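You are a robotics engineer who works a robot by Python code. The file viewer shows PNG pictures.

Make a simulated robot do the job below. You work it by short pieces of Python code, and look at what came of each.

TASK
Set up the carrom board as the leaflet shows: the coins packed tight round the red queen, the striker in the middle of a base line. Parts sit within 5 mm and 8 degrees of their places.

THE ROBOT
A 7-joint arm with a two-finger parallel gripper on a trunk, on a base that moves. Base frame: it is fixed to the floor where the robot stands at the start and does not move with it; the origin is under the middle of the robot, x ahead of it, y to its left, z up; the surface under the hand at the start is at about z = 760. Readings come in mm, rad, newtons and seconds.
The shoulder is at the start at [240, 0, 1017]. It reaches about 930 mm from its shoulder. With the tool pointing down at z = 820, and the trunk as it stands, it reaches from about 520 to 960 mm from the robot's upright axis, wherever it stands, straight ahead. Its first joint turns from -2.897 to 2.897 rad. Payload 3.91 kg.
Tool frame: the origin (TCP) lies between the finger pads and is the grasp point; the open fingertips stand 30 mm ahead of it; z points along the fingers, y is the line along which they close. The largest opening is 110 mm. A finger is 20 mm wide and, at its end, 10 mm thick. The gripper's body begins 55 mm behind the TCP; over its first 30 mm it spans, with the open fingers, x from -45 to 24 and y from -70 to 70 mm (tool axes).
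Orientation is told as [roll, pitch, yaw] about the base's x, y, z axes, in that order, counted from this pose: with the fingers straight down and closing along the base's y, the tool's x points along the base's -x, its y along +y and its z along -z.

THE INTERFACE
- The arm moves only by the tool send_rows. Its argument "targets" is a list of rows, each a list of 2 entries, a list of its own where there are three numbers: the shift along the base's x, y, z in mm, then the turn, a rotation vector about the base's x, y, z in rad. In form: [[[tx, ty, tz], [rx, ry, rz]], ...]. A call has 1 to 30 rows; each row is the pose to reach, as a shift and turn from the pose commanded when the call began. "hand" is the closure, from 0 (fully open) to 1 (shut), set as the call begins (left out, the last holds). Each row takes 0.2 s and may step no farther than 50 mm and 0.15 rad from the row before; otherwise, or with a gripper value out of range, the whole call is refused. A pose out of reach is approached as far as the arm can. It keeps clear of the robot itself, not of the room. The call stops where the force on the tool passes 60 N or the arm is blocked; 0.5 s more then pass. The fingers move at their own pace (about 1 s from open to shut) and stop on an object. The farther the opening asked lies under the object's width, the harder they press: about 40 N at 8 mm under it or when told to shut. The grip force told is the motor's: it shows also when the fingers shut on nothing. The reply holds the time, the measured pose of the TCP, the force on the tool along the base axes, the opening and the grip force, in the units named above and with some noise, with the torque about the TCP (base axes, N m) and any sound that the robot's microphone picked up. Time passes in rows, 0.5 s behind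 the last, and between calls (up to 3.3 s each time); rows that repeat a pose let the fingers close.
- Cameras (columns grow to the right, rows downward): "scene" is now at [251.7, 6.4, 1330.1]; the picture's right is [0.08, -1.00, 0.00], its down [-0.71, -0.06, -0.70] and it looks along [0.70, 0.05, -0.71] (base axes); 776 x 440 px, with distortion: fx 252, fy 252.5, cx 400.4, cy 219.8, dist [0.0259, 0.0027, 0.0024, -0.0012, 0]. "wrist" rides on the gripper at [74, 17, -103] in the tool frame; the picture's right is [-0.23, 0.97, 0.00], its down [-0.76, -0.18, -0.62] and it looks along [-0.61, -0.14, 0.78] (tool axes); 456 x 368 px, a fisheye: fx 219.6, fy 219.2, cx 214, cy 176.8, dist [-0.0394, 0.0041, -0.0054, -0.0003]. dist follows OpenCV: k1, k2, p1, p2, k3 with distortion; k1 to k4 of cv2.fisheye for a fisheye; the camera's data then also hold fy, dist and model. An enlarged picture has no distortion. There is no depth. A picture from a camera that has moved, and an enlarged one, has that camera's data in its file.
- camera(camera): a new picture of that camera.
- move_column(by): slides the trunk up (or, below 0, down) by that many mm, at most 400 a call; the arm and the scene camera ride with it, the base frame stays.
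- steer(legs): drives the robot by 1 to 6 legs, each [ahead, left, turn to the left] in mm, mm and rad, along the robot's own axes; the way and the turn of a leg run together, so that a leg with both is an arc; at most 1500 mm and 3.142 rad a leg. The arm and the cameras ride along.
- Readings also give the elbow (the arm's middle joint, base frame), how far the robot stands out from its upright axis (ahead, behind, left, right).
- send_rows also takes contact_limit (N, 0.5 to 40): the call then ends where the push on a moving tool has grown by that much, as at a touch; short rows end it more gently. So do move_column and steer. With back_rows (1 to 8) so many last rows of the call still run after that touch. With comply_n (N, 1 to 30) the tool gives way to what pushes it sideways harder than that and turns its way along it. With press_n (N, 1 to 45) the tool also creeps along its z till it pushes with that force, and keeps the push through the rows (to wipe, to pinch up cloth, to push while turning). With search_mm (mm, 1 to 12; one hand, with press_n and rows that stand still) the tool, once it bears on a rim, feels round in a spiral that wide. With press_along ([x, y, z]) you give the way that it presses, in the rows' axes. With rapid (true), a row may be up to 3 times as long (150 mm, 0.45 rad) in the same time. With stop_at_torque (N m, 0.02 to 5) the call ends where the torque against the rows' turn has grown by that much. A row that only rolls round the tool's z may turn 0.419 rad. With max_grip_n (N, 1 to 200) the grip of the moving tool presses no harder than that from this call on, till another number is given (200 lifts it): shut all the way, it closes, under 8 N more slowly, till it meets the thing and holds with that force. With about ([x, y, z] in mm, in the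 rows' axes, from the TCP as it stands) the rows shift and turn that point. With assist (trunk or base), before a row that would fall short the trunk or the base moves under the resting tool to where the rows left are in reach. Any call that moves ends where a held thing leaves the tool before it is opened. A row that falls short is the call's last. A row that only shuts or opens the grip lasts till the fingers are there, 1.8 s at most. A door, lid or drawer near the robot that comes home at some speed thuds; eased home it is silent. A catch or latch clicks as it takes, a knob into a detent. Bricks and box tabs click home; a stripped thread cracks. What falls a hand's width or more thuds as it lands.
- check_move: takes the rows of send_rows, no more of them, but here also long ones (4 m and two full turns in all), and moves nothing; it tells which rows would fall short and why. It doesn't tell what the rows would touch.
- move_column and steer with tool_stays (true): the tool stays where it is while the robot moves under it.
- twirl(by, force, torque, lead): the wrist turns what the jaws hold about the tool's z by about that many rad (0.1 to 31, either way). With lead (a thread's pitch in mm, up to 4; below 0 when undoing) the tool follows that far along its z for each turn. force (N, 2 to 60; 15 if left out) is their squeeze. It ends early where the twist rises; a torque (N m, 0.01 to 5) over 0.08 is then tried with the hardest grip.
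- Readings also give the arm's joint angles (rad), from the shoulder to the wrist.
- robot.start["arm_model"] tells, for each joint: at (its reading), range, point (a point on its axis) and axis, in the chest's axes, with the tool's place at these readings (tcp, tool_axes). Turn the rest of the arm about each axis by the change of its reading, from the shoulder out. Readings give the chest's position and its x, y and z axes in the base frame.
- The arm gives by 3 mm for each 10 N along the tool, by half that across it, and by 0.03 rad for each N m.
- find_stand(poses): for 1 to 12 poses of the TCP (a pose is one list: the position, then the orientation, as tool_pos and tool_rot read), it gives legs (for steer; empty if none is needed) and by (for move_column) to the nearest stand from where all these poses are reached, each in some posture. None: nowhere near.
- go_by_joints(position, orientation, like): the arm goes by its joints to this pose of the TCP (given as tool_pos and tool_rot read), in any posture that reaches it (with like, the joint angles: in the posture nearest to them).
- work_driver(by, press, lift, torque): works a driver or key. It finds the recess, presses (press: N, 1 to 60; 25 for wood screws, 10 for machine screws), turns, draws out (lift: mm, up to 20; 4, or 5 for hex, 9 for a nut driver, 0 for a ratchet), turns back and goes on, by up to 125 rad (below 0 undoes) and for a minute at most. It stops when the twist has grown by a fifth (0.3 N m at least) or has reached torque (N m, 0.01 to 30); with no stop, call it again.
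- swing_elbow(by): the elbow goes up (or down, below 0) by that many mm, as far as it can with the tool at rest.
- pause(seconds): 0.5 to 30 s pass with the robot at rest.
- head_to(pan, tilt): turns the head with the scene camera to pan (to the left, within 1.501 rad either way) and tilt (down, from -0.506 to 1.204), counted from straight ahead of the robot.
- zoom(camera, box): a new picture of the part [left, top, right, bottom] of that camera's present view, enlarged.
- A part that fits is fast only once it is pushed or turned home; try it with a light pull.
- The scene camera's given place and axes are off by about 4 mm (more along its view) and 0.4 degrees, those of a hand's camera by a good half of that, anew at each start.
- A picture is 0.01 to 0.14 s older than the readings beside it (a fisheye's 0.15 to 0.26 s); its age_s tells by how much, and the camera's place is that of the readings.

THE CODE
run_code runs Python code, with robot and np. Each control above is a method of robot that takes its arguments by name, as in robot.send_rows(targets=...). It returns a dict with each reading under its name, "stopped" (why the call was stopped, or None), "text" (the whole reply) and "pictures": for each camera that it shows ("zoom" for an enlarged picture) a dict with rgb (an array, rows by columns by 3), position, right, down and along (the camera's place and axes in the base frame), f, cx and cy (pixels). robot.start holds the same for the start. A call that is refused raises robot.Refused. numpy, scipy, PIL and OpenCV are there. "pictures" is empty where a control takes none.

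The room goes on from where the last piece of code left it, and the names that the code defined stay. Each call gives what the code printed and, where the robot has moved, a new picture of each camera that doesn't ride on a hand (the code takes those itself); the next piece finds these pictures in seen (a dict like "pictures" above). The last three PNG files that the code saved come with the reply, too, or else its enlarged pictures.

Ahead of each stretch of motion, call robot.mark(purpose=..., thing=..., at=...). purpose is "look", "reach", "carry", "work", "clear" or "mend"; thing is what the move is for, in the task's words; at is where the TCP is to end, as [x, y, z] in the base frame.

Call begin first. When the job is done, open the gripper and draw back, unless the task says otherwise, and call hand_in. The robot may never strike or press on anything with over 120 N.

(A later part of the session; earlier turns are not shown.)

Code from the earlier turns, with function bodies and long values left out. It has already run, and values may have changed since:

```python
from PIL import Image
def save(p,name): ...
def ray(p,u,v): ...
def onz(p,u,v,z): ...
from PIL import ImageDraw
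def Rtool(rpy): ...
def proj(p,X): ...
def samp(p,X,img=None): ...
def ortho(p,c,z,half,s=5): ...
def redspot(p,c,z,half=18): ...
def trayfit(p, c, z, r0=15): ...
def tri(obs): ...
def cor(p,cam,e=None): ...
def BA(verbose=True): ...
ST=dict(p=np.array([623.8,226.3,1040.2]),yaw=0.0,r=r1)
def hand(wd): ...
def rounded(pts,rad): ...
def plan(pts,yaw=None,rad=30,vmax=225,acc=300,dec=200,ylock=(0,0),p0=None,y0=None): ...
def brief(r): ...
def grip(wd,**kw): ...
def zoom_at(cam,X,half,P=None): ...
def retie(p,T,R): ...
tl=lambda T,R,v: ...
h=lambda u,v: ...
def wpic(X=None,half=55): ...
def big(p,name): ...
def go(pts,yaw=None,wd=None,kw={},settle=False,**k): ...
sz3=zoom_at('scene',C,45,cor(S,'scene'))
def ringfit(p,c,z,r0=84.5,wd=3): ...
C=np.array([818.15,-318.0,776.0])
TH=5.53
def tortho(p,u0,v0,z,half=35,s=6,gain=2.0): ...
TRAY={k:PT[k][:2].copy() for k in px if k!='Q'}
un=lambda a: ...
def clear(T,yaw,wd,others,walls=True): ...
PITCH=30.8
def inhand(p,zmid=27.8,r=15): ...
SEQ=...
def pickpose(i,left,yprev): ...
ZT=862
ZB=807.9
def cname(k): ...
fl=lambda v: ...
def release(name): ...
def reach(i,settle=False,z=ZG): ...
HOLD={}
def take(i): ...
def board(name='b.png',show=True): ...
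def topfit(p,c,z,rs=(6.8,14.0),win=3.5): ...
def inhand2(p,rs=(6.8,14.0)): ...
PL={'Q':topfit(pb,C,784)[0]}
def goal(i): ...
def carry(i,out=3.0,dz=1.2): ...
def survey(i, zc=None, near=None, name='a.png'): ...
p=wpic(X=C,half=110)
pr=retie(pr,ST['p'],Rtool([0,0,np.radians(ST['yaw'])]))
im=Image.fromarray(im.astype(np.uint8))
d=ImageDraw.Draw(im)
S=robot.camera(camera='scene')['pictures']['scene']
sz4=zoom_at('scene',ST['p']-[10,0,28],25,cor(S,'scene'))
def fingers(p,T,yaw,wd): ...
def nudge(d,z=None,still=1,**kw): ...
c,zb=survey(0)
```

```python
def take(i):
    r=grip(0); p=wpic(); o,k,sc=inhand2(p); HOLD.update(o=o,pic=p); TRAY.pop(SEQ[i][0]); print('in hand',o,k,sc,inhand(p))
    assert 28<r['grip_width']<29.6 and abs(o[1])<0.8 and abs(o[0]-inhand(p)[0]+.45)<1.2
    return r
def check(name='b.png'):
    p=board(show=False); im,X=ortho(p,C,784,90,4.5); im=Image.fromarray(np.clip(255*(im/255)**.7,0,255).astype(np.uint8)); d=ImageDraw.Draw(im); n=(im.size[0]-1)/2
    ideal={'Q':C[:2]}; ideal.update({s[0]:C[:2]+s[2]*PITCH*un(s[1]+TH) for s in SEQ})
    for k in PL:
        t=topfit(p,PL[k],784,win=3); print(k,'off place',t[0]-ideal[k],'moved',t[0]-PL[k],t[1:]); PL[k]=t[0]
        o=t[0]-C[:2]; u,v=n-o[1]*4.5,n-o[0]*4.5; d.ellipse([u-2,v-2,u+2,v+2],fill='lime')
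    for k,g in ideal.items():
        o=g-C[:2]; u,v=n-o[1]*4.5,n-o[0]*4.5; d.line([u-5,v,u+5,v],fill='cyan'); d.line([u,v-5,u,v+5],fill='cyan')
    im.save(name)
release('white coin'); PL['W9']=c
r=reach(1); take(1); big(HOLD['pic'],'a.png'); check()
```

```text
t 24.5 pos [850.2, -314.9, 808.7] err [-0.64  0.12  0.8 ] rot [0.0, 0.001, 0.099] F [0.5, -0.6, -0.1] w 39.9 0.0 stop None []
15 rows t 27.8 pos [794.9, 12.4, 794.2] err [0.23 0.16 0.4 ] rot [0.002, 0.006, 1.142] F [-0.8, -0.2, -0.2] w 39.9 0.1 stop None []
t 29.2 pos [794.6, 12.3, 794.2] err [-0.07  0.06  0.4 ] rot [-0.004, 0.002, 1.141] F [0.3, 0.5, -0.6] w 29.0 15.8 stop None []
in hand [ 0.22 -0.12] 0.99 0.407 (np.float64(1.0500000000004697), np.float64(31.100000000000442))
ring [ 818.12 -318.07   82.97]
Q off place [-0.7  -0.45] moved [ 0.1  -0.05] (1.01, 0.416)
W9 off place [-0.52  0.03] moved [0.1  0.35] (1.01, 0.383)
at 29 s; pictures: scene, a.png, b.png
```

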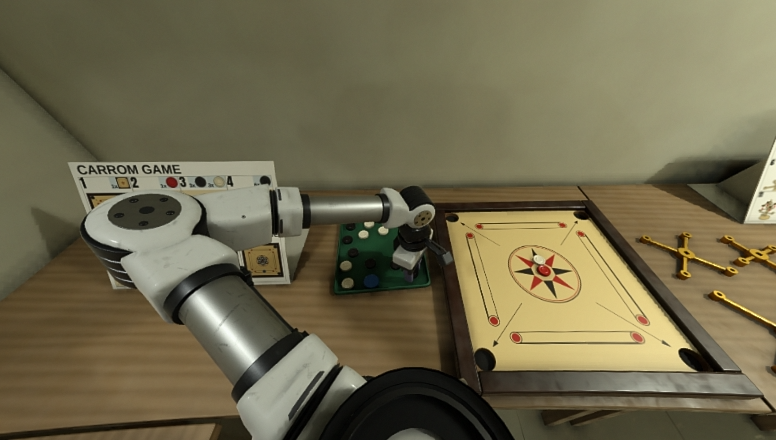

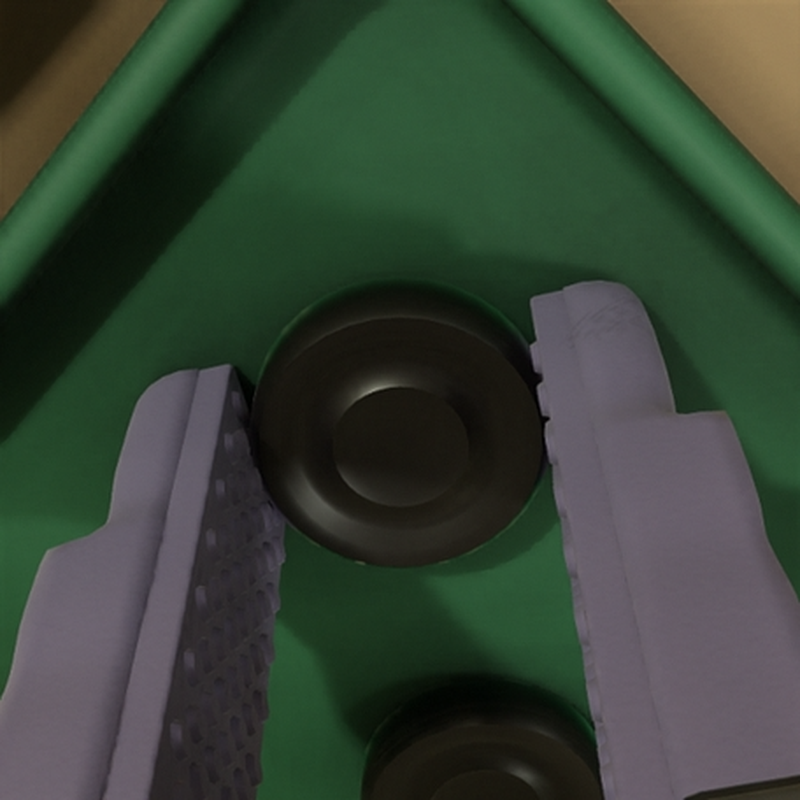

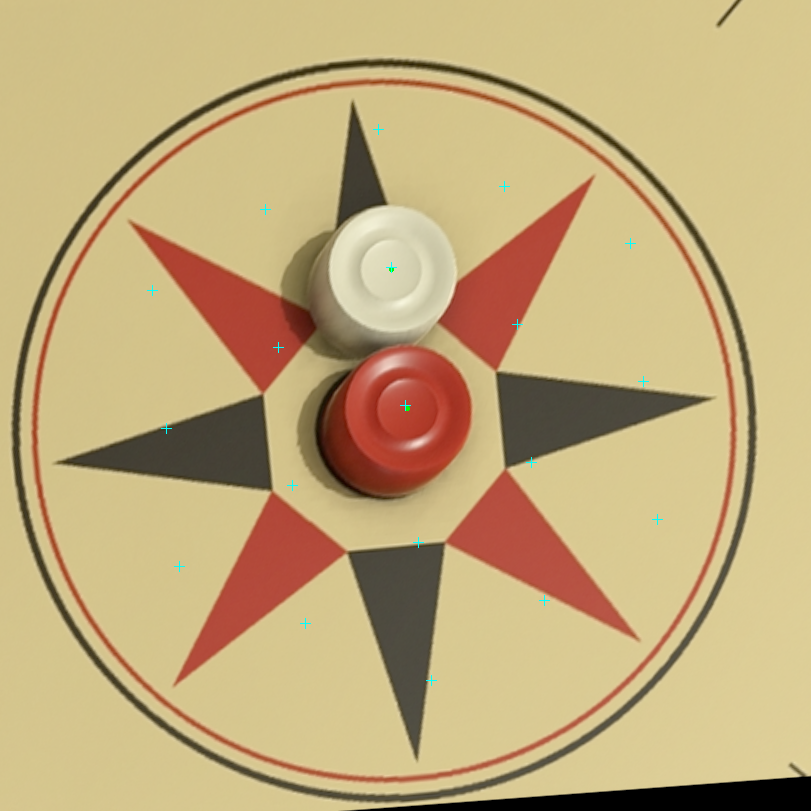

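```python
CC=C[:2]+[-0.6,-0.3]
r=carry(1,out=3.5); c,zb=survey(1)
```

```text
15 rows t 32.3 pos [830.7, -286.3, 815.2] err [-0.86  0.93  6.1 ] rot [-0.01, 0.002, 1.144] F [-1.3, 2.6, 14.1] w 28.9 15.0 stop None []
board z 769.28 n 158 shift [-0.2   0.55] coin-goal [1.69 2.59] 0.985 0.433
   Q [ 0.65 -0.65] (0.99, 0.428) dist to goal 31.3
   W9 [ 0.9  -0.85] (0.98, 0.375) dist to goal 31.8
at 33 s; pictures: scene, a.png
```

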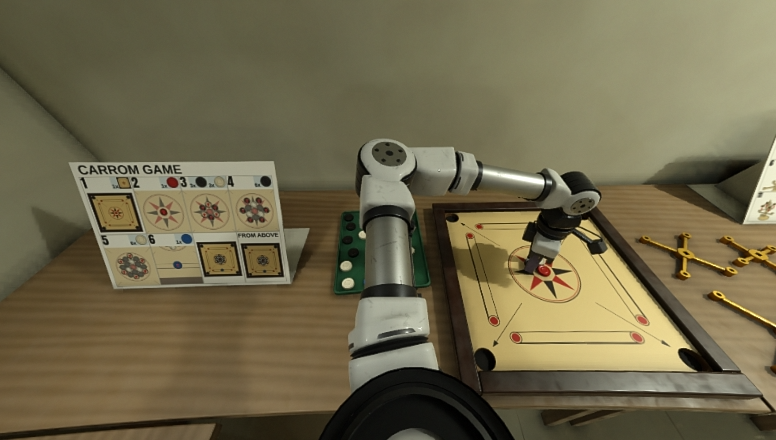

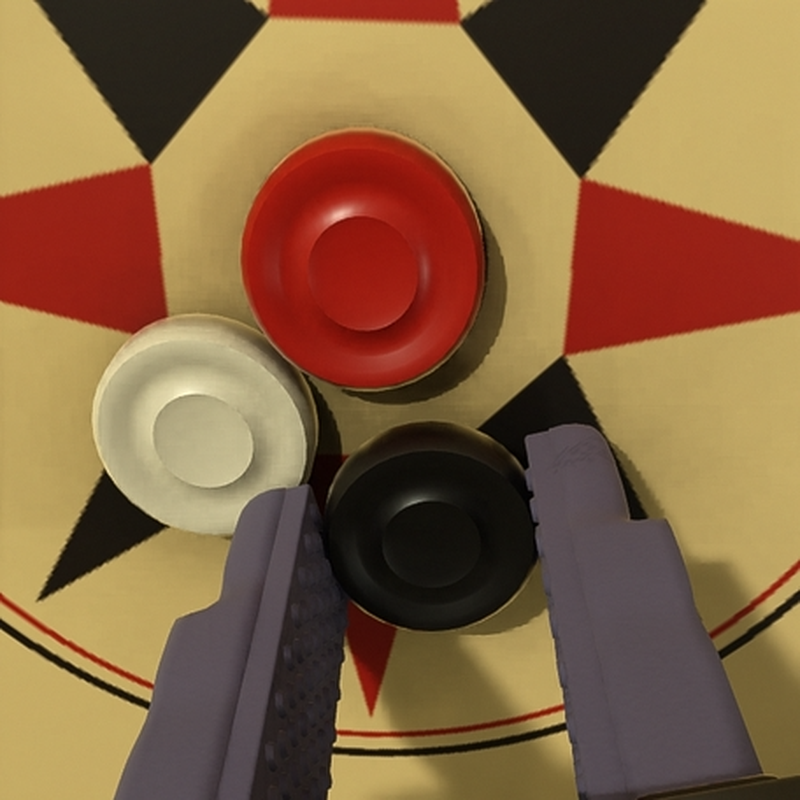

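```python
SEQ[1]=('K7',60,1,95.5); SEQ[2]=('W5',120,1,155.5); SEQ[3]=('K6',180,1,35.5); SEQ[4]=('W6',240,1,95.5)
def outdir(i): return un(SEQ[i][1]+TH+(30 if 1<=i<=4 else 0))
def tcp_for(i,out):
    ps=SEQ[i][3]; return goal(i)-HOLD['o'][0]*un(ps)-HOLD['o'][1]*un(ps+90)+out*outdir(i)
def bclear(T,ps,pl=None): return min(clear(T,ps,wd,PL if pl is None else pl,False) for wd in (29,33,37,40))
# verify every placing for finger room
pl={'Q':CC}
for i,(k,al,rr,ps) in enumerate(SEQ):
    push=(rr==2 or i==5); print(k,round(abs(outdir(i)@un(ps)),3),round(bclear(goal(i)+(13 if push else 2)*outdir(i),ps,pl),1),end=' | '); pl[k]=goal(i)
T1=tcp_for(1,3.5); print('\n',bclear(T1,95.5),bclear(tcp_for(1,0),95.5)); p=ST['p']
robot.mark(purpose='mend',thing='black coin',at=fl([T1[0],T1[1],ZB+1.2]))
r=go([[p[0],p[1],824],[T1[0],T1[1],824],[T1[0],T1[1],ZB+1.2]],yaw=95.5,rad=3,ylock=(9,10),vmax=40,dec=80,settle=True)
c,zb=survey(1)
```

```text
W9 1.0 12.0 | K7 1.0 3.7 | W5 1.0 3.7 | K6 1.0 3.7 | W6 1.0 3.7 | K5 1.0 3.4 | K3 1.0 3.7 | K4 1.0 3.7 | K9 1.0 3.7 | K2 1.0 3.7 | K8 1.0 3.7 | K1 1.0 3.7 | W7 1.0 3.4 | W2 1.0 3.4 | W1 1.0 3.4 | W3 1.0 3.4 | W4 1.0 3.4 | W8 1.0 3.4 | 
 4.622116012660197 1.1221164924326317
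15 rows t 35.6 pos [829.7, -286.4, 810.0] err [-0.17  0.61  0.9 ] rot [0.002, 0.002, 1.669] F [0.4, 0.6, -0.1] w 29.0 15.6 stop None []
board z 775.85 n 158 shift [0.87 1.11] coin-goal [-1.38  2.17] 0.97 0.411
   Q [ 0.1  -0.35] (0.99, 0.429) dist to goal 31.3
   W9 [-0.55 -0.8 ] (0.99, 0.385) dist to goal 30.9
at 36 s; pictures: scene, a.png
```

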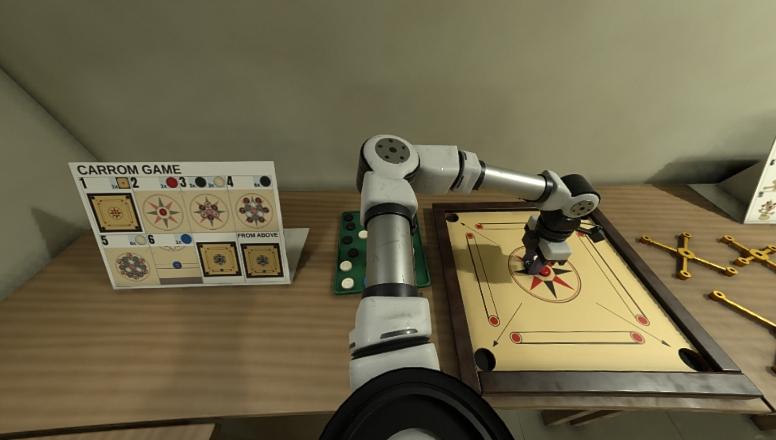

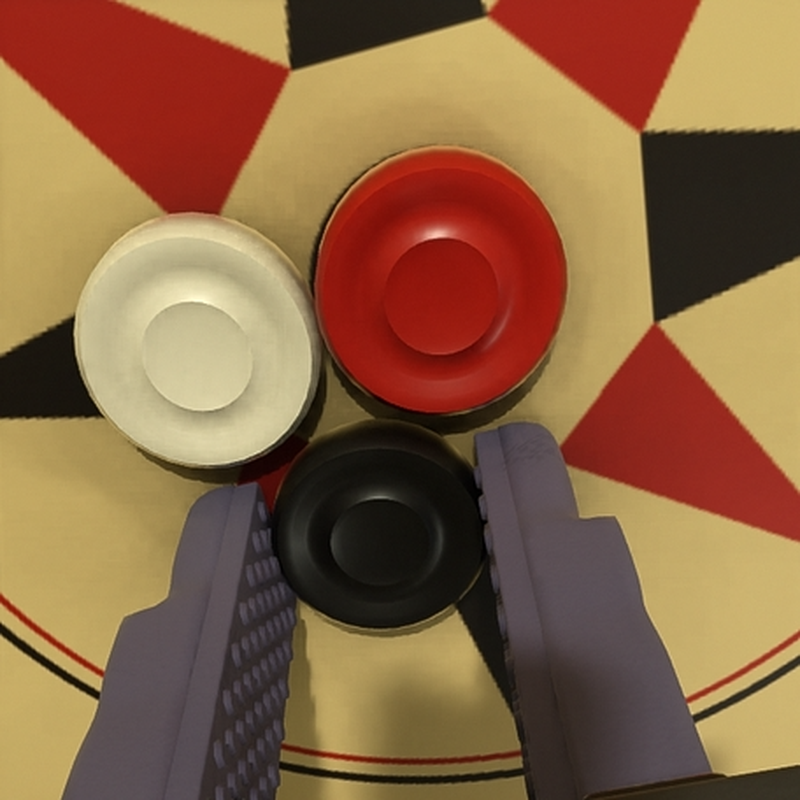

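```python
FB=1.0
def pickpose(i,left,yprev):
    k,al,rr,ps=SEQ[i]; c=left[k]; oth={a:b for a,b in left.items() if a!=k}
    sg=np.sign(outdir(i)@un(ps)); off=3.5 if (rr==2 or i==5) else 2.7; best=None
    for y in np.arange(0.5,176,2.5):
        for b in np.arange(-3,3.1,.5):
            T=c+sg*off*un(y)+b*un(y+90); cl=min(clear(T,y,40,oth),5-abs(b))
            sc=cl-0.004*(abs(y-yprev)+1.5*abs(y-ps))
            if best is None or sc>best[0]: best=(sc,T+FB*un(y),y,b,cl)
    print('pick',k,best[1:],'aim offset',-sg*off); return best[1:]
def carry(i,out=3.2,dz=1.2):
    k,al,rr,ps=SEQ[i]; T1=tcp_for(i,out); cl=bclear(T1,ps); print('finger room',cl); assert cl>2.8
    T1=T1+FB*un(ps); p=ST['p']; Tm=tcp_for(i,0)+FB*un(ps) if out<5 else T1
    robot.mark(purpose='carry',thing=cname(k),at=fl([Tm[0],Tm[1],ZB]))
    r=go([[p[0],p[1],ZT],[T1[0],T1[1],ZT],[T1[0],T1[1],ZB+dz]],yaw=ps,rad=[(40,130),(130,36)],ylock=(25,35),dec=160,settle=True)
    assert r['contact_force'][2]<4 and r['grip_width']>28
    return r
def finish(i,c):
    d=goal(i)-c; assert np.linalg.norm(d)<6.5
    nudge(d,ZB,still=0); release(cname(SEQ[i][0])); PL[SEQ[i][0]]=goal(i)
finish(1,c); reach(2); take(2); big(HOLD['pic'],'a.png'); check()
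```

```text
t 36.3 pos [830.8, -289.5, 808.2] err [-0.45 -0.32  0.3 ] rot [0.002, 0.002, 1.669] F [-0.2, 0.5, 1.2] w 29.0 15.4 stop None []
t 37.1 pos [830.8, -289.5, 808.2] err [-0.45 -0.32  0.3 ] rot [0.001, 0.002, 1.669] F [0.3, -0.3, -0.7] w 39.4 0.1 stop None []
pick W5 (array([914.35,  37.39]), np.float64(155.5), np.float64(0.0), np.float64(5.0)) aim offset -2.7
15 rows t 40.4 pos [913.1, 37.4, 793.6] err [-1.25  0.01 -0.2 ] rot [-0.003, -0.002, 2.712] F [0.5, -0.3, 0.5] w 39.4 0.1 stop None []
t 41.6 pos [912.9, 37.2, 793.6] err [-1.45 -0.19 -0.2 ] rot [-0.003, -0.002, 2.712] F [-0.3, -0.8, 0.0] w 28.6 15.3 stop None []
in hand [-3.08  0.13] 1.0 0.344 (np.float64(-2.3999999999995794), np.float64(32.60000000000046))
ring [ 818.17 -318.07   82.98]
Q off place [-0.65 -0.3 ] moved [0.05 0.15] (1.01, 0.417)
W9 off place [-1.27 -0.52] moved [-0.75 -0.55] (1.005, 0.381)
K7 off place [-0.5   0.75] moved [0.1  1.05] (1.005, 0.397)
at 42 s; pictures: scene, a.png, b.png
```

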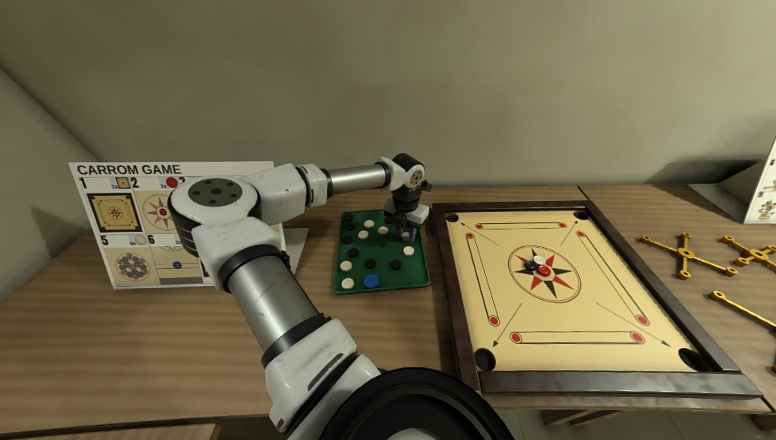

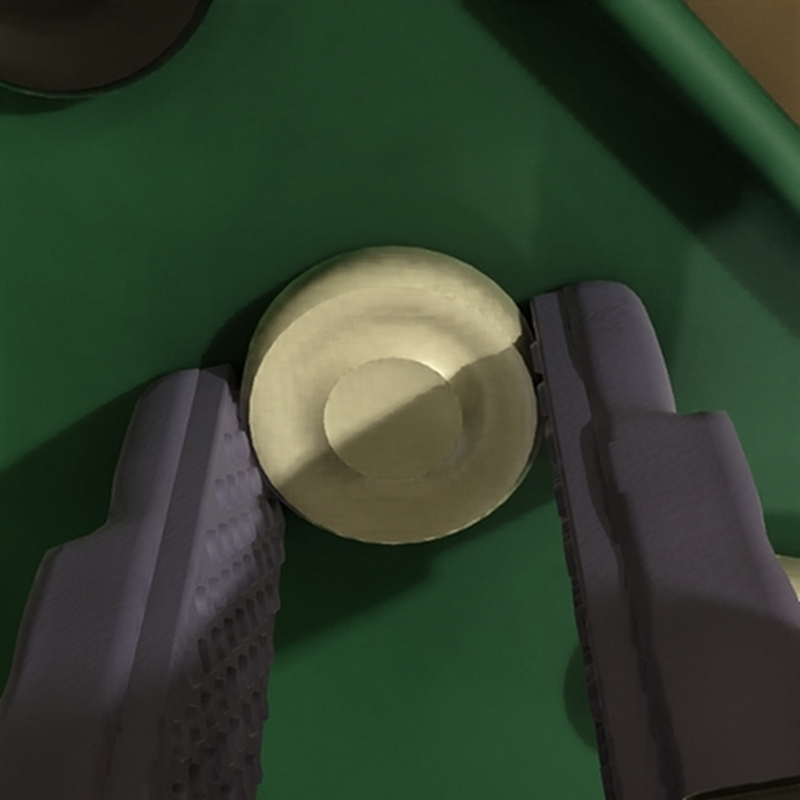

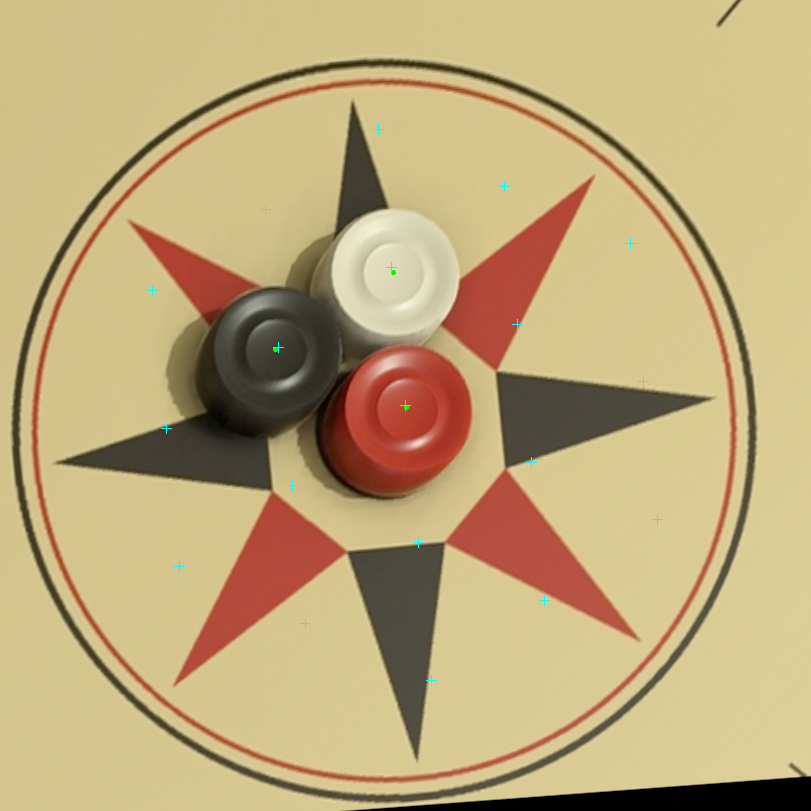

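```python
def finish(i,c):
    d=goal(i)-0.4*outdir(i)-c; assert np.linalg.norm(d)<6.5
    nudge(d,ZB,still=0); release(cname(SEQ[i][0])); PL[SEQ[i][0]]=goal(i)
r=carry(2); c,zb=survey(2)
```

```text
finger room 7.604047177706711
16 rows t 45.0 pos [792.7, -289.6, 808.8] err [-0.38  0.49 -0.3 ] rot [-0.003, -0.002, 2.712] F [-0.2, 0.3, 0.3] w 28.6 15.1 stop None []
board z 774.61 n 150 shift [0.3 0.5] coin-goal [-3.97  1.36] 0.98 0.342
   Q [-0.2 -0.3] (0.985, 0.434) dist to goal 30.9
   K7 [-0.15 -0.3 ] (0.98, 0.396) dist to goal 30.8
at 45 s; pictures: scene, a.png
```

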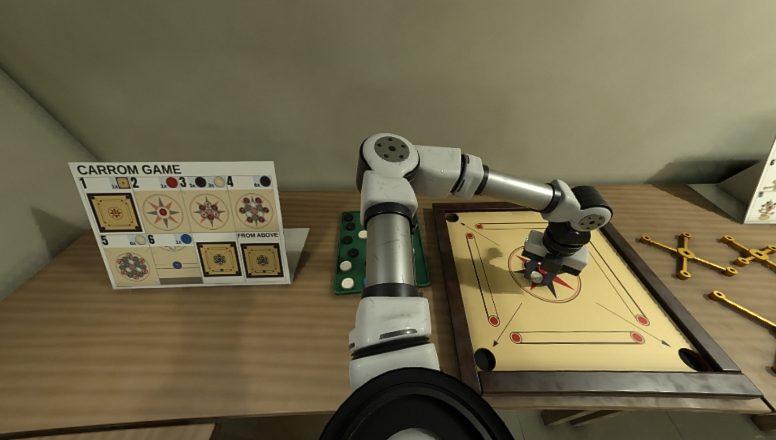

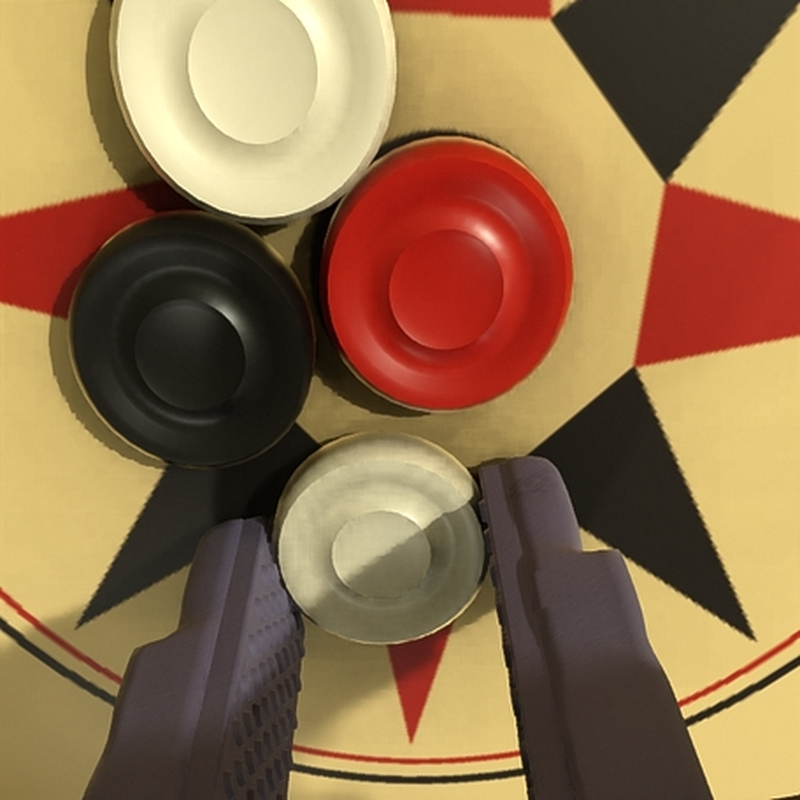

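```python
finish(2,c); reach(3); take(3); check()
```

```text
t 45.7 pos [796.5, -290.9, 808.3] err [-0.91  0.72  0.4 ] rot [-0.003, -0.002, 2.712] F [-0.1, 0.2, -0.1] w 28.6 15.6 stop None []
t 46.5 pos [796.8, -291.0, 808.4] err [-0.61  0.62  0.5 ] rot [-0.003, -0.002, 2.712] F [-0.3, -0.8, -0.5] w 39.5 0.1 stop None []
pick K6 (array([814.73,  55.07]), np.float64(35.5), np.float64(0.0), np.float64(5.0)) aim offset 2.7
27 rows t 52.2 pos [814.4, 55.8, 793.6] err [-0.33  0.73 -0.2 ] rot [0.0, 0.003, 0.627] F [-0.2, 1.3, -0.1] w 39.5 0.1 stop None []
t 53.5 pos [814.4, 55.8, 793.6] err [-0.33  0.73 -0.2 ] rot [0.0, 0.004, 0.616] F [0.4, 0.4, 0.5] w 28.5 15.6 stop None []
in hand [ 3.2  -0.07] 0.985 0.411 (np.float64(4.300000000000516), np.float64(31.200000000000443))
ring [ 818.08 -318.06   82.99]
Q off place [-0.75 -0.5 ] moved [-0.1 -0.2] (1.005, 0.417)
W9 off place [-1.22 -0.52] moved [0.05 0.  ] (1.005, 0.383)
K7 off place [-0.4   0.75] moved [0.1 0. ] (1.0, 0.402)
W5 off place [-0.75  0.45] moved [-0.15  0.75] (0.99, 0.379)
at 54 s; pictures: scene, b.png
```

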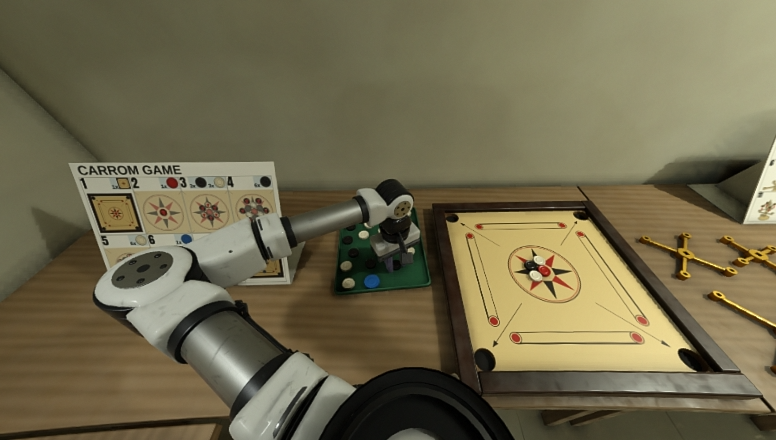

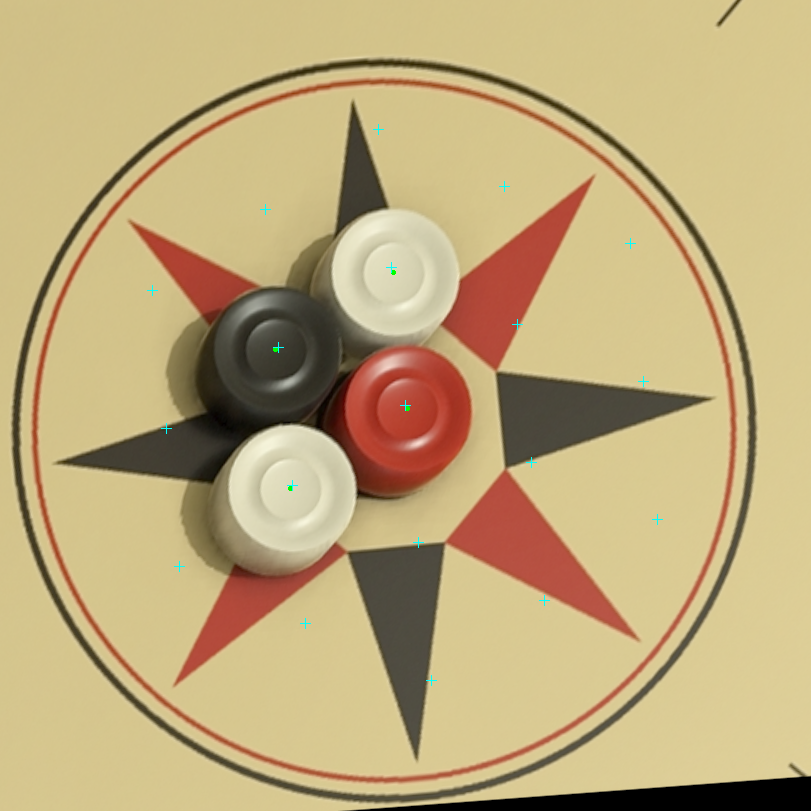

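```python
import inspect
YS=[0.26]
def plan(pts,yaw=None,rad=30,vmax=225,acc=300,dec=200,ylock=(0,0)):
    p0=ST['p']; y0=ST['yaw']; yaw=y0 if yaw is None else yaw
    P,s=rounded([p0]+list(pts),rad); L=s[-1]
    g=np.linspace(0,L,2001); m=(g[1:]+g[:-1])/2
    v=np.minimum(vmax,np.minimum(np.sqrt(2*acc*m),np.sqrt(2*dec*(L-m))))
    Ly=max(L-ylock[0]-ylock[1],1e-6); dy=abs(np.radians(yaw-y0))
    if dy>1e-6: v=np.minimum(v,YS[0]/0.2*Ly/dy)
    t=np.r_[0,np.cumsum(np.diff(g)/v)]; n=max(1,int(np.ceil(t[-1]/0.2)))
    ss=np.interp(np.arange(1,n+1)/n*t[-1],t,g); ys=np.radians(yaw-y0)*np.clip((ss-ylock[0])/Ly,0,1)
    X=np.stack([np.interp(ss,s,P[:,i]) for i in range(3)],1)
    return [[[float(a) for a in x-p0],[0.,0.,float(y)]] for x,y in zip(X,ys)],X[-1],yaw
go_=go
def go(*a,**k):
    try: return go_(*a,**k)
    except robot.Refused as e:
        print('refused',e)
        if YS[0]<0.15: raise
        YS[0]=0.147; return go_(*a,**k)
carry(3); c,zb=survey(3); finish(3,c); reach(4); take(4); check()
```

```text
finger room 7.846055287358837
17 rows t 57.0 pos [781.2, -324.5, 810.3] err [-1.25 -0.15  1.2 ] rot [-0.001, 0.001, 0.618] F [-0.1, 0.5, 0.6] w 28.5 15.3 stop None []
board z 772.99 n 152 shift [ 1.61 -0.03] coin-goal [-3.49 -1.34] 0.975 0.39
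   Q [ 0.  -0.3] (0.985, 0.348) dist to goal 30.6
   W5 [ 0.75 -0.3 ] (1.015, 0.184) dist to goal 31.5
t 57.7 pos [784.6, -322.0, 807.8] err [-1.67  0.77 -0.1 ] rot [0.0, 0.002, 0.617] F [-1.1, -0.7, 0.6] w 28.5 15.7 stop None []
t 58.5 pos [784.7, -322.1, 807.7] err [-1.57  0.67 -0.2 ] rot [0.001, 0.002, 0.618] F [0.4, -0.3, 0.8] w 39.8 0.1 stop None []
pick W6 (array([863.99,  22.24]), np.float64(95.5), np.float64(0.0), np.float64(5.0)) aim offset 2.7
15 rows t 61.8 pos [862.5, 22.8, 794.5] err [-1.49  0.56  0.7 ] rot [0.002, 0.002, 1.668] F [0.4, -0.7, 0.2] w 39.8 0.0 stop None []
t 63.3 pos [862.6, 22.7, 794.5] err [-1.39  0.46  0.7 ] rot [0.002, 0.002, 1.668] F [-0.4, -0.6, -0.3] w 28.6 15.7 stop None []
in hand [ 2.81 -0.07] 0.985 0.386 (np.float64(3.3000000000005016), np.float64(33.400000000000475))
ring [ 818.13 -318.09   83.  ]
Q off place [-0.55 -0.25] moved [0.2  0.25] (1.01, 0.421)
W9 off place [-1.27 -0.57] moved [-0.05 -0.05] (1.01, 0.38)
K7 off place [-0.35  0.7 ] moved [ 0.05 -0.05] (1.0, 0.406)
W5 off place [-0.75  0.3 ] moved [ 0.   -0.15] (1.0, 0.395)
K6 off place [-0.6 -0.2] moved [0.  0.1] (1.0, 0.419)
at 63 s; pictures: scene, a.png, b.png
```

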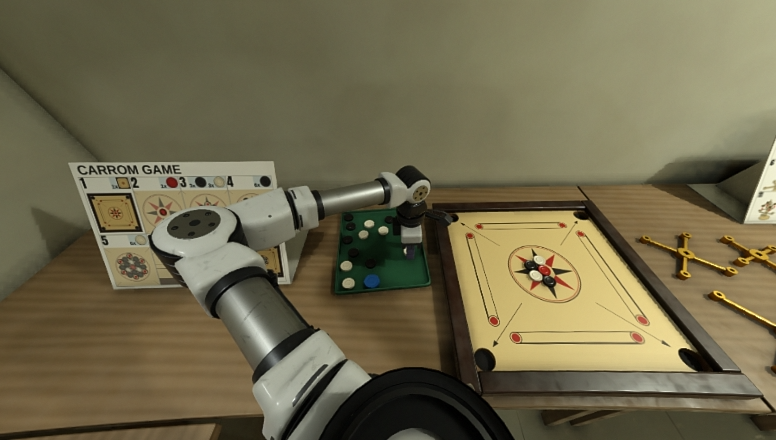

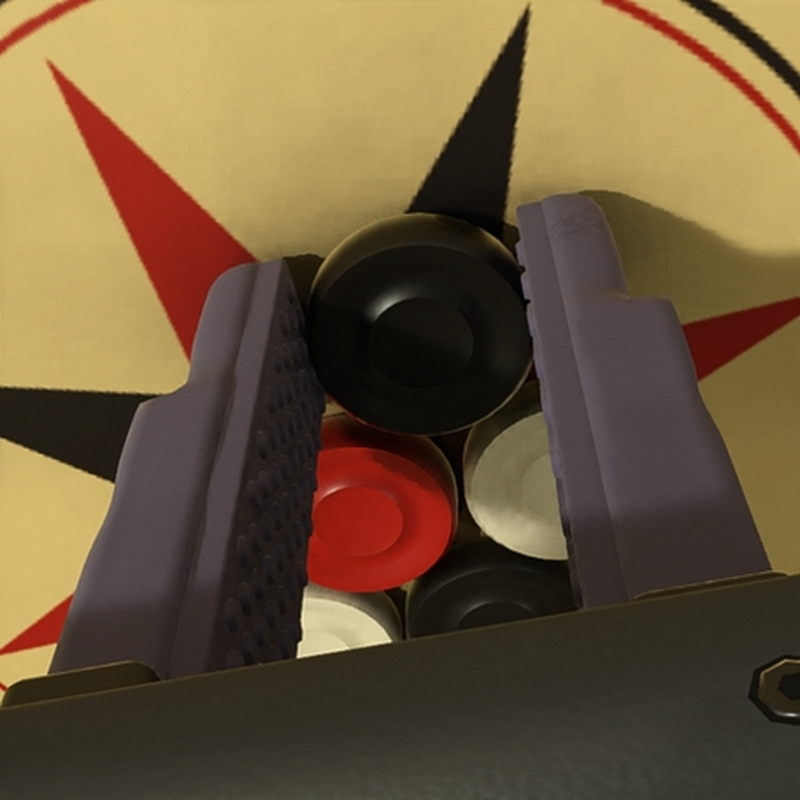

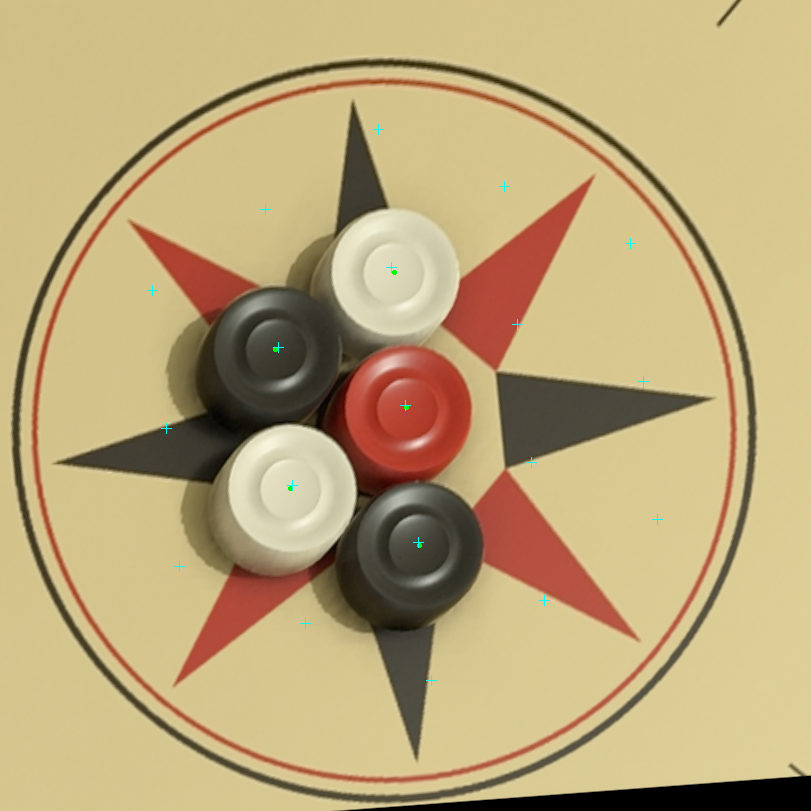

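```python
carry(4); c,zb=survey(4); finish(4,c); reach(5); take(5); check()
```

```text
finger room 7.732897790554944
17 rows t 66.9 pos [804.8, -350.2, 809.0] err [-0.4   1.12 -0.1 ] rot [0.002, 0.002, 1.668] F [0.2, -0.8, -0.2] w 28.6 15.3 stop None []
board z 774.47 n 150 shift [1.07 0.47] coin-goal [-0.78 -2.67] 0.98 0.412
   Q [-0.15 -0.8 ] (1.005, 0.336) dist to goal 30.1
   K6 [ 0.95 -0.2 ] (0.965, 0.258) dist to goal 30.2
t 67.6 pos [805.1, -347.4, 809.4] err [-0.84  0.86  1.5 ] rot [0.002, 0.002, 1.668] F [0.0, 0.2, 1.3] w 28.6 15.3 stop None []
t 68.4 pos [805.1, -347.3, 809.4] err [-0.84  0.96  1.5 ] rot [0.002, 0.002, 1.668] F [1.4, 0.1, -0.3] w 39.5 0.0 stop None []
pick K5 (array([816.76, 122.25]), np.float64(125.5), np.float64(0.0), np.float64(5.0)) aim offset 3.5
18 rows t 72.3 pos [816.1, 123.0, 794.7] err [-0.66  0.75  0.9 ] rot [0.002, -0.001, 2.189] F [-0.8, 0.2, 0.6] w 39.5 0.1 stop None []
t 73.6 pos [816.1, 123.0, 794.8] err [-0.66  0.75  1.  ] rot [0.002, -0.001, 2.189] F [-0.6, 0.3, 0.1] w 28.7 15.3 stop None []
in hand [2.54 0.03] 0.985 0.345 (np.float64(3.600000000000506), np.float64(31.400000000000446))
ring [ 818.18 -318.11   82.98]
Q off place [-0.65 -0.5 ] moved [-0.1  -0.25] (1.005, 0.424)
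W9 off place [-1.27 -0.47] moved [0.  0.1] (1.01, 0.381)
K7 off place [-0.45  0.85] moved [-0.1   0.15] (1.005, 0.402)
W5 off place [-0.75  0.35] moved [0.   0.05] (1.0, 0.396)
K6 off place [-0.5  -0.25] moved [ 0.1  -0.05] (0.995, 0.418)
W6 off place [-1.2  0.2] moved [-0.6  0.5] (1.01, 0.379)
at 74 s; pictures: scene, a.png, b.png
```

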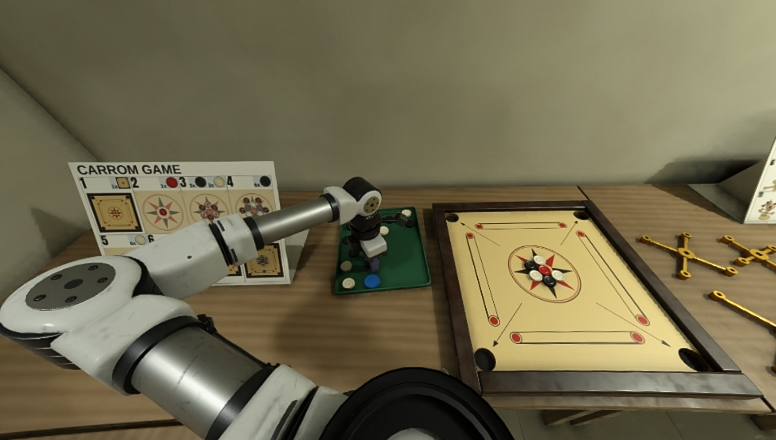

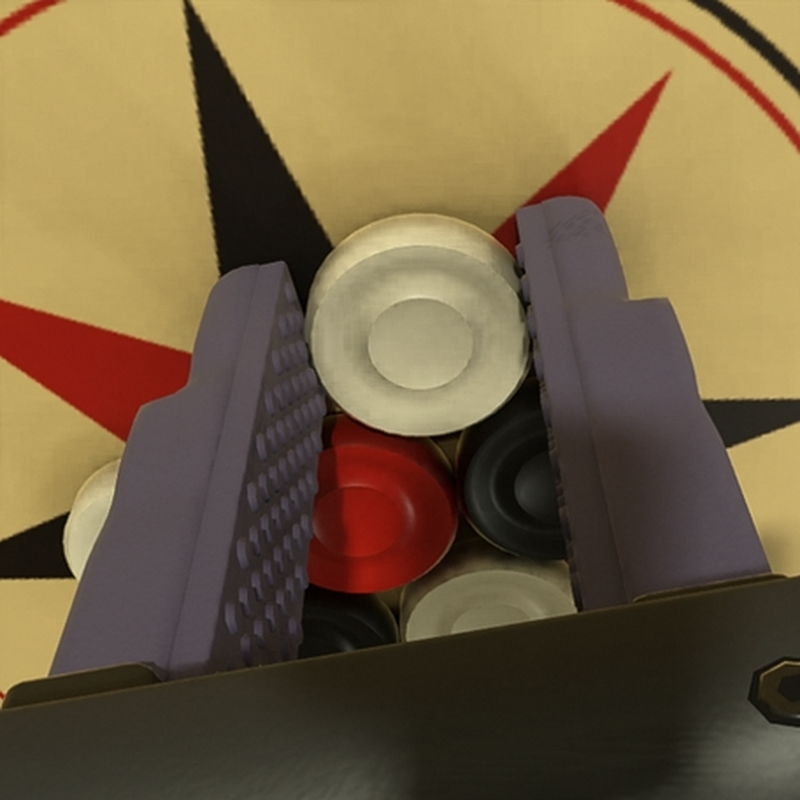

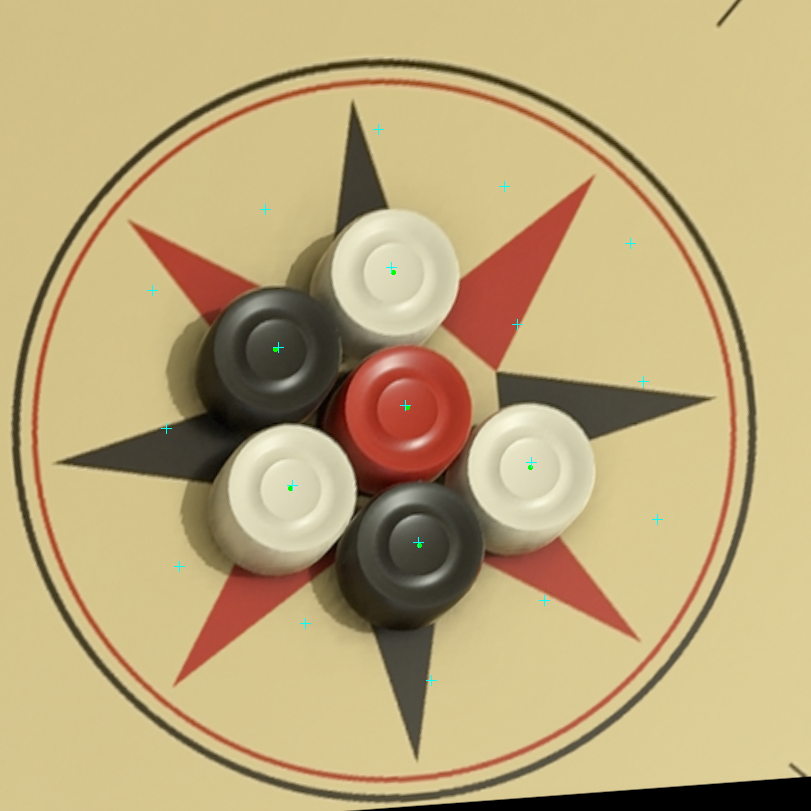

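```python
SH={}
def survey(i,near=None,name='a.png'):
    p=wpic(half=120); pc=cor(p,'wrist'); rf,n,_=ringfit(pc,C,776,83)
    zb=776-(pc['position'][2]-776)*(83/rf[2]-1); rf2,n,_=ringfit(pc,rf,zb,83); sh=rf2[:2]-C[:2]
    p2=wpic(X=np.r_[goal(i),784],half=70); pc2=cor(p2,'wrist')
    g0=ST['p'][:2]+HOLD['o'][0]*un(ST['yaw']) if near is None else near+sh
    c,k,sc=topfit(pc2,g0,ST['p'][2]-23.9 if near is None else zb+8); c=c-sh; SH.update(sh=sh,n=n,zb=zb,sc=sc)
    print('board z %.2f n %d shift'%(zb,n),sh,'coin-goal',c-goal(i),'radial %.2f'%((c-goal(i))@outdir(i)),k,sc)
    for kk,v in PL.items():
        if np.linalg.norm(v-goal(i))<36 and kk!=SEQ[i][0]:
            t=topfit(pc2,v+sh,zb+8,win=2.5); print('  ',kk,t[0]-sh-v,t[1:],'dist to coin %.1f'%np.linalg.norm(t[0]-sh-c))
    big(p2,name); return c,zb
PD=[23.3]
def push(i,c):
    o=outdir(i); sh=SH['sh']; k=SEQ[i][0]
    release(cname(k))
    Tb_=goal(i)+sh+((c-goal(i))@o+26.5)*o; Te=goal(i)+sh+PD[0]*o
    robot.mark(purpose='reach',thing=cname(k),at=fl([Tb_[0],Tb_[1],ZB]))
    go([[Tb_[0],Tb_[1],ZB]],vmax=60,acc=250,dec=200)
    robot.mark(purpose='work',thing=cname(k),at=fl([Te[0],Te[1],ZB]))
    rows,X,_=plan([[Te[0],Te[1],ZB]],vmax=22,acc=100,dec=40); rows=[[[0,0,0],[0,0,0]]]+rows+[rows[-1]]
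    r=robot.send_rows(targets=rows,hand=hand(14)); ST.update(p=X,r=r); brief(r)
    c,zb=survey(i,near=goal(i),name='c.png'); PL[k]=c; return c
r=carry(5,out=11.5,dz=0); c,zb=survey(5)
```

```text
finger room 4.707503006040419
19 rows t 77.5 pos [841.4, -353.2, 808.1] err [-1.65  0.76  0.2 ] rot [0.002, -0.001, 2.189] F [-0.6, 0.0, 0.1] w 28.7 15.7 stop None []
board z 772.72 n 140 shift [1.16 1.47] coin-goal [ 4.82 -9.74] radial 10.73 0.975 0.413
   Q [-0.3  -0.15] (0.995, 0.418) dist to coin 41.5
   W9 [ 0.  -0.4] (0.985, 0.17) dist to coin 37.9
   W6 [-0.45 -1.85] (0.97, 0.136) dist to coin 36.9
at 78 s; pictures: scene, a.png
```

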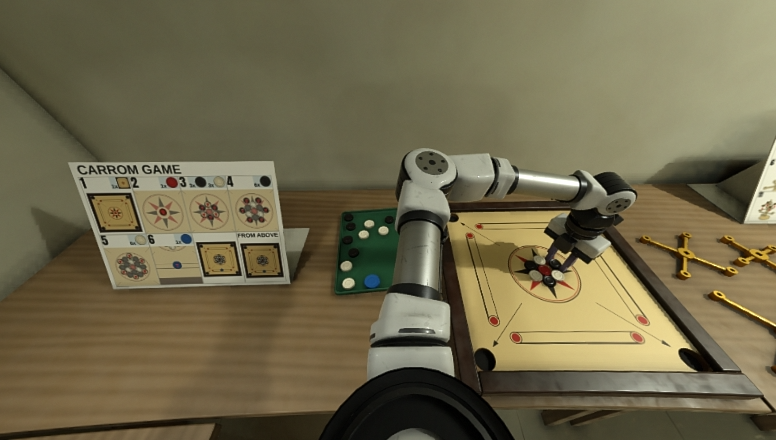

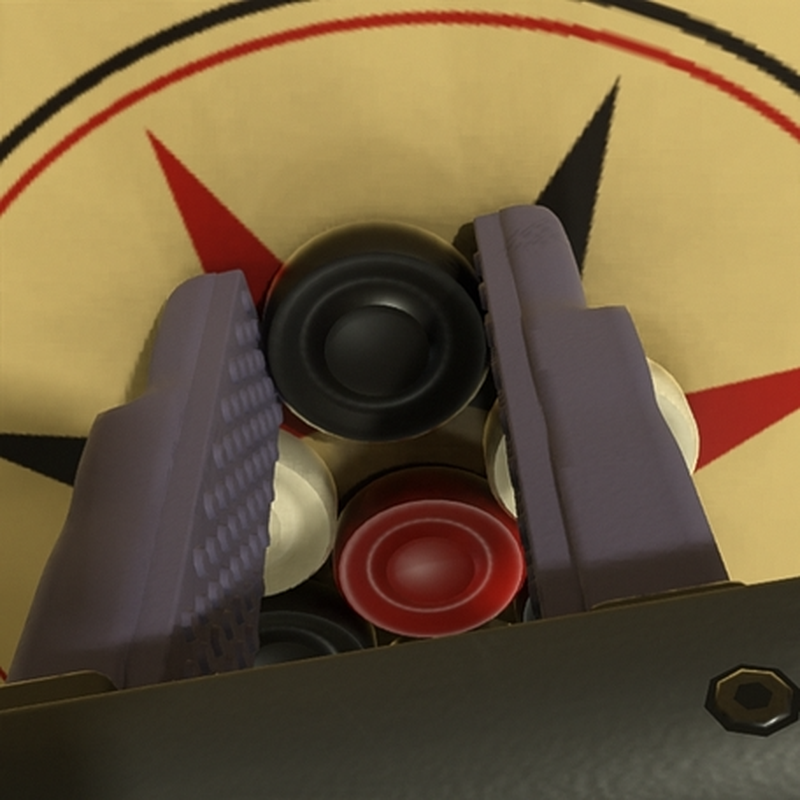

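```python
c=push(5,c); 
pp=board(show=False); print(topfit(pp,goal(5),784),goal(5))
im,X=ortho(pp,C,784,90,4.5); Image.fromarray(np.clip(255*(im/255)**.7,0,255).astype(np.uint8)).save('b.png')
```

```text
t 78.3 pos [841.4, -353.1, 808.1] err [-1.65  0.86  0.2 ] rot [0.002, -0.001, 2.189] F [0.5, 0.3, 0.5] w 39.8 0.1 stop None []
4 rows t 79.5 pos [858.0, -371.9, 807.8] err [-0.24  0.3  -0.1 ] rot [0.002, -0.001, 2.189] F [0.8, 0.8, -0.2] w 39.8 0.1 stop None []
t 82.5 pos [849.0, -360.7, 808.0] err [-1.15  0.16  0.1 ] rot [0.002, -0.001, 2.189] F [-0.1, -0.1, -0.7] w 15.9 0.1 stop None []
board z 775.41 n 128 shift [0.59 1.28] coin-goal [1.8 2. ] radial -0.58 0.955 0.298
   Q [ 2.7 -2.5] (0.99, 0.171) dist to coin 26.6
   W9 [-0.65 -2.5 ] (1.0, 0.156) dist to coin 25.3
   W6 [ 0.25 -0.6 ] (0.975, 0.178) dist to coin 33.2
ring [ 818.15 -318.05   82.97]
(array([ 835.95, -342.47]), 0.975, 0.35) [ 835.45 -343.37]
at 83 s; pictures: scene, c.png, b.png
```

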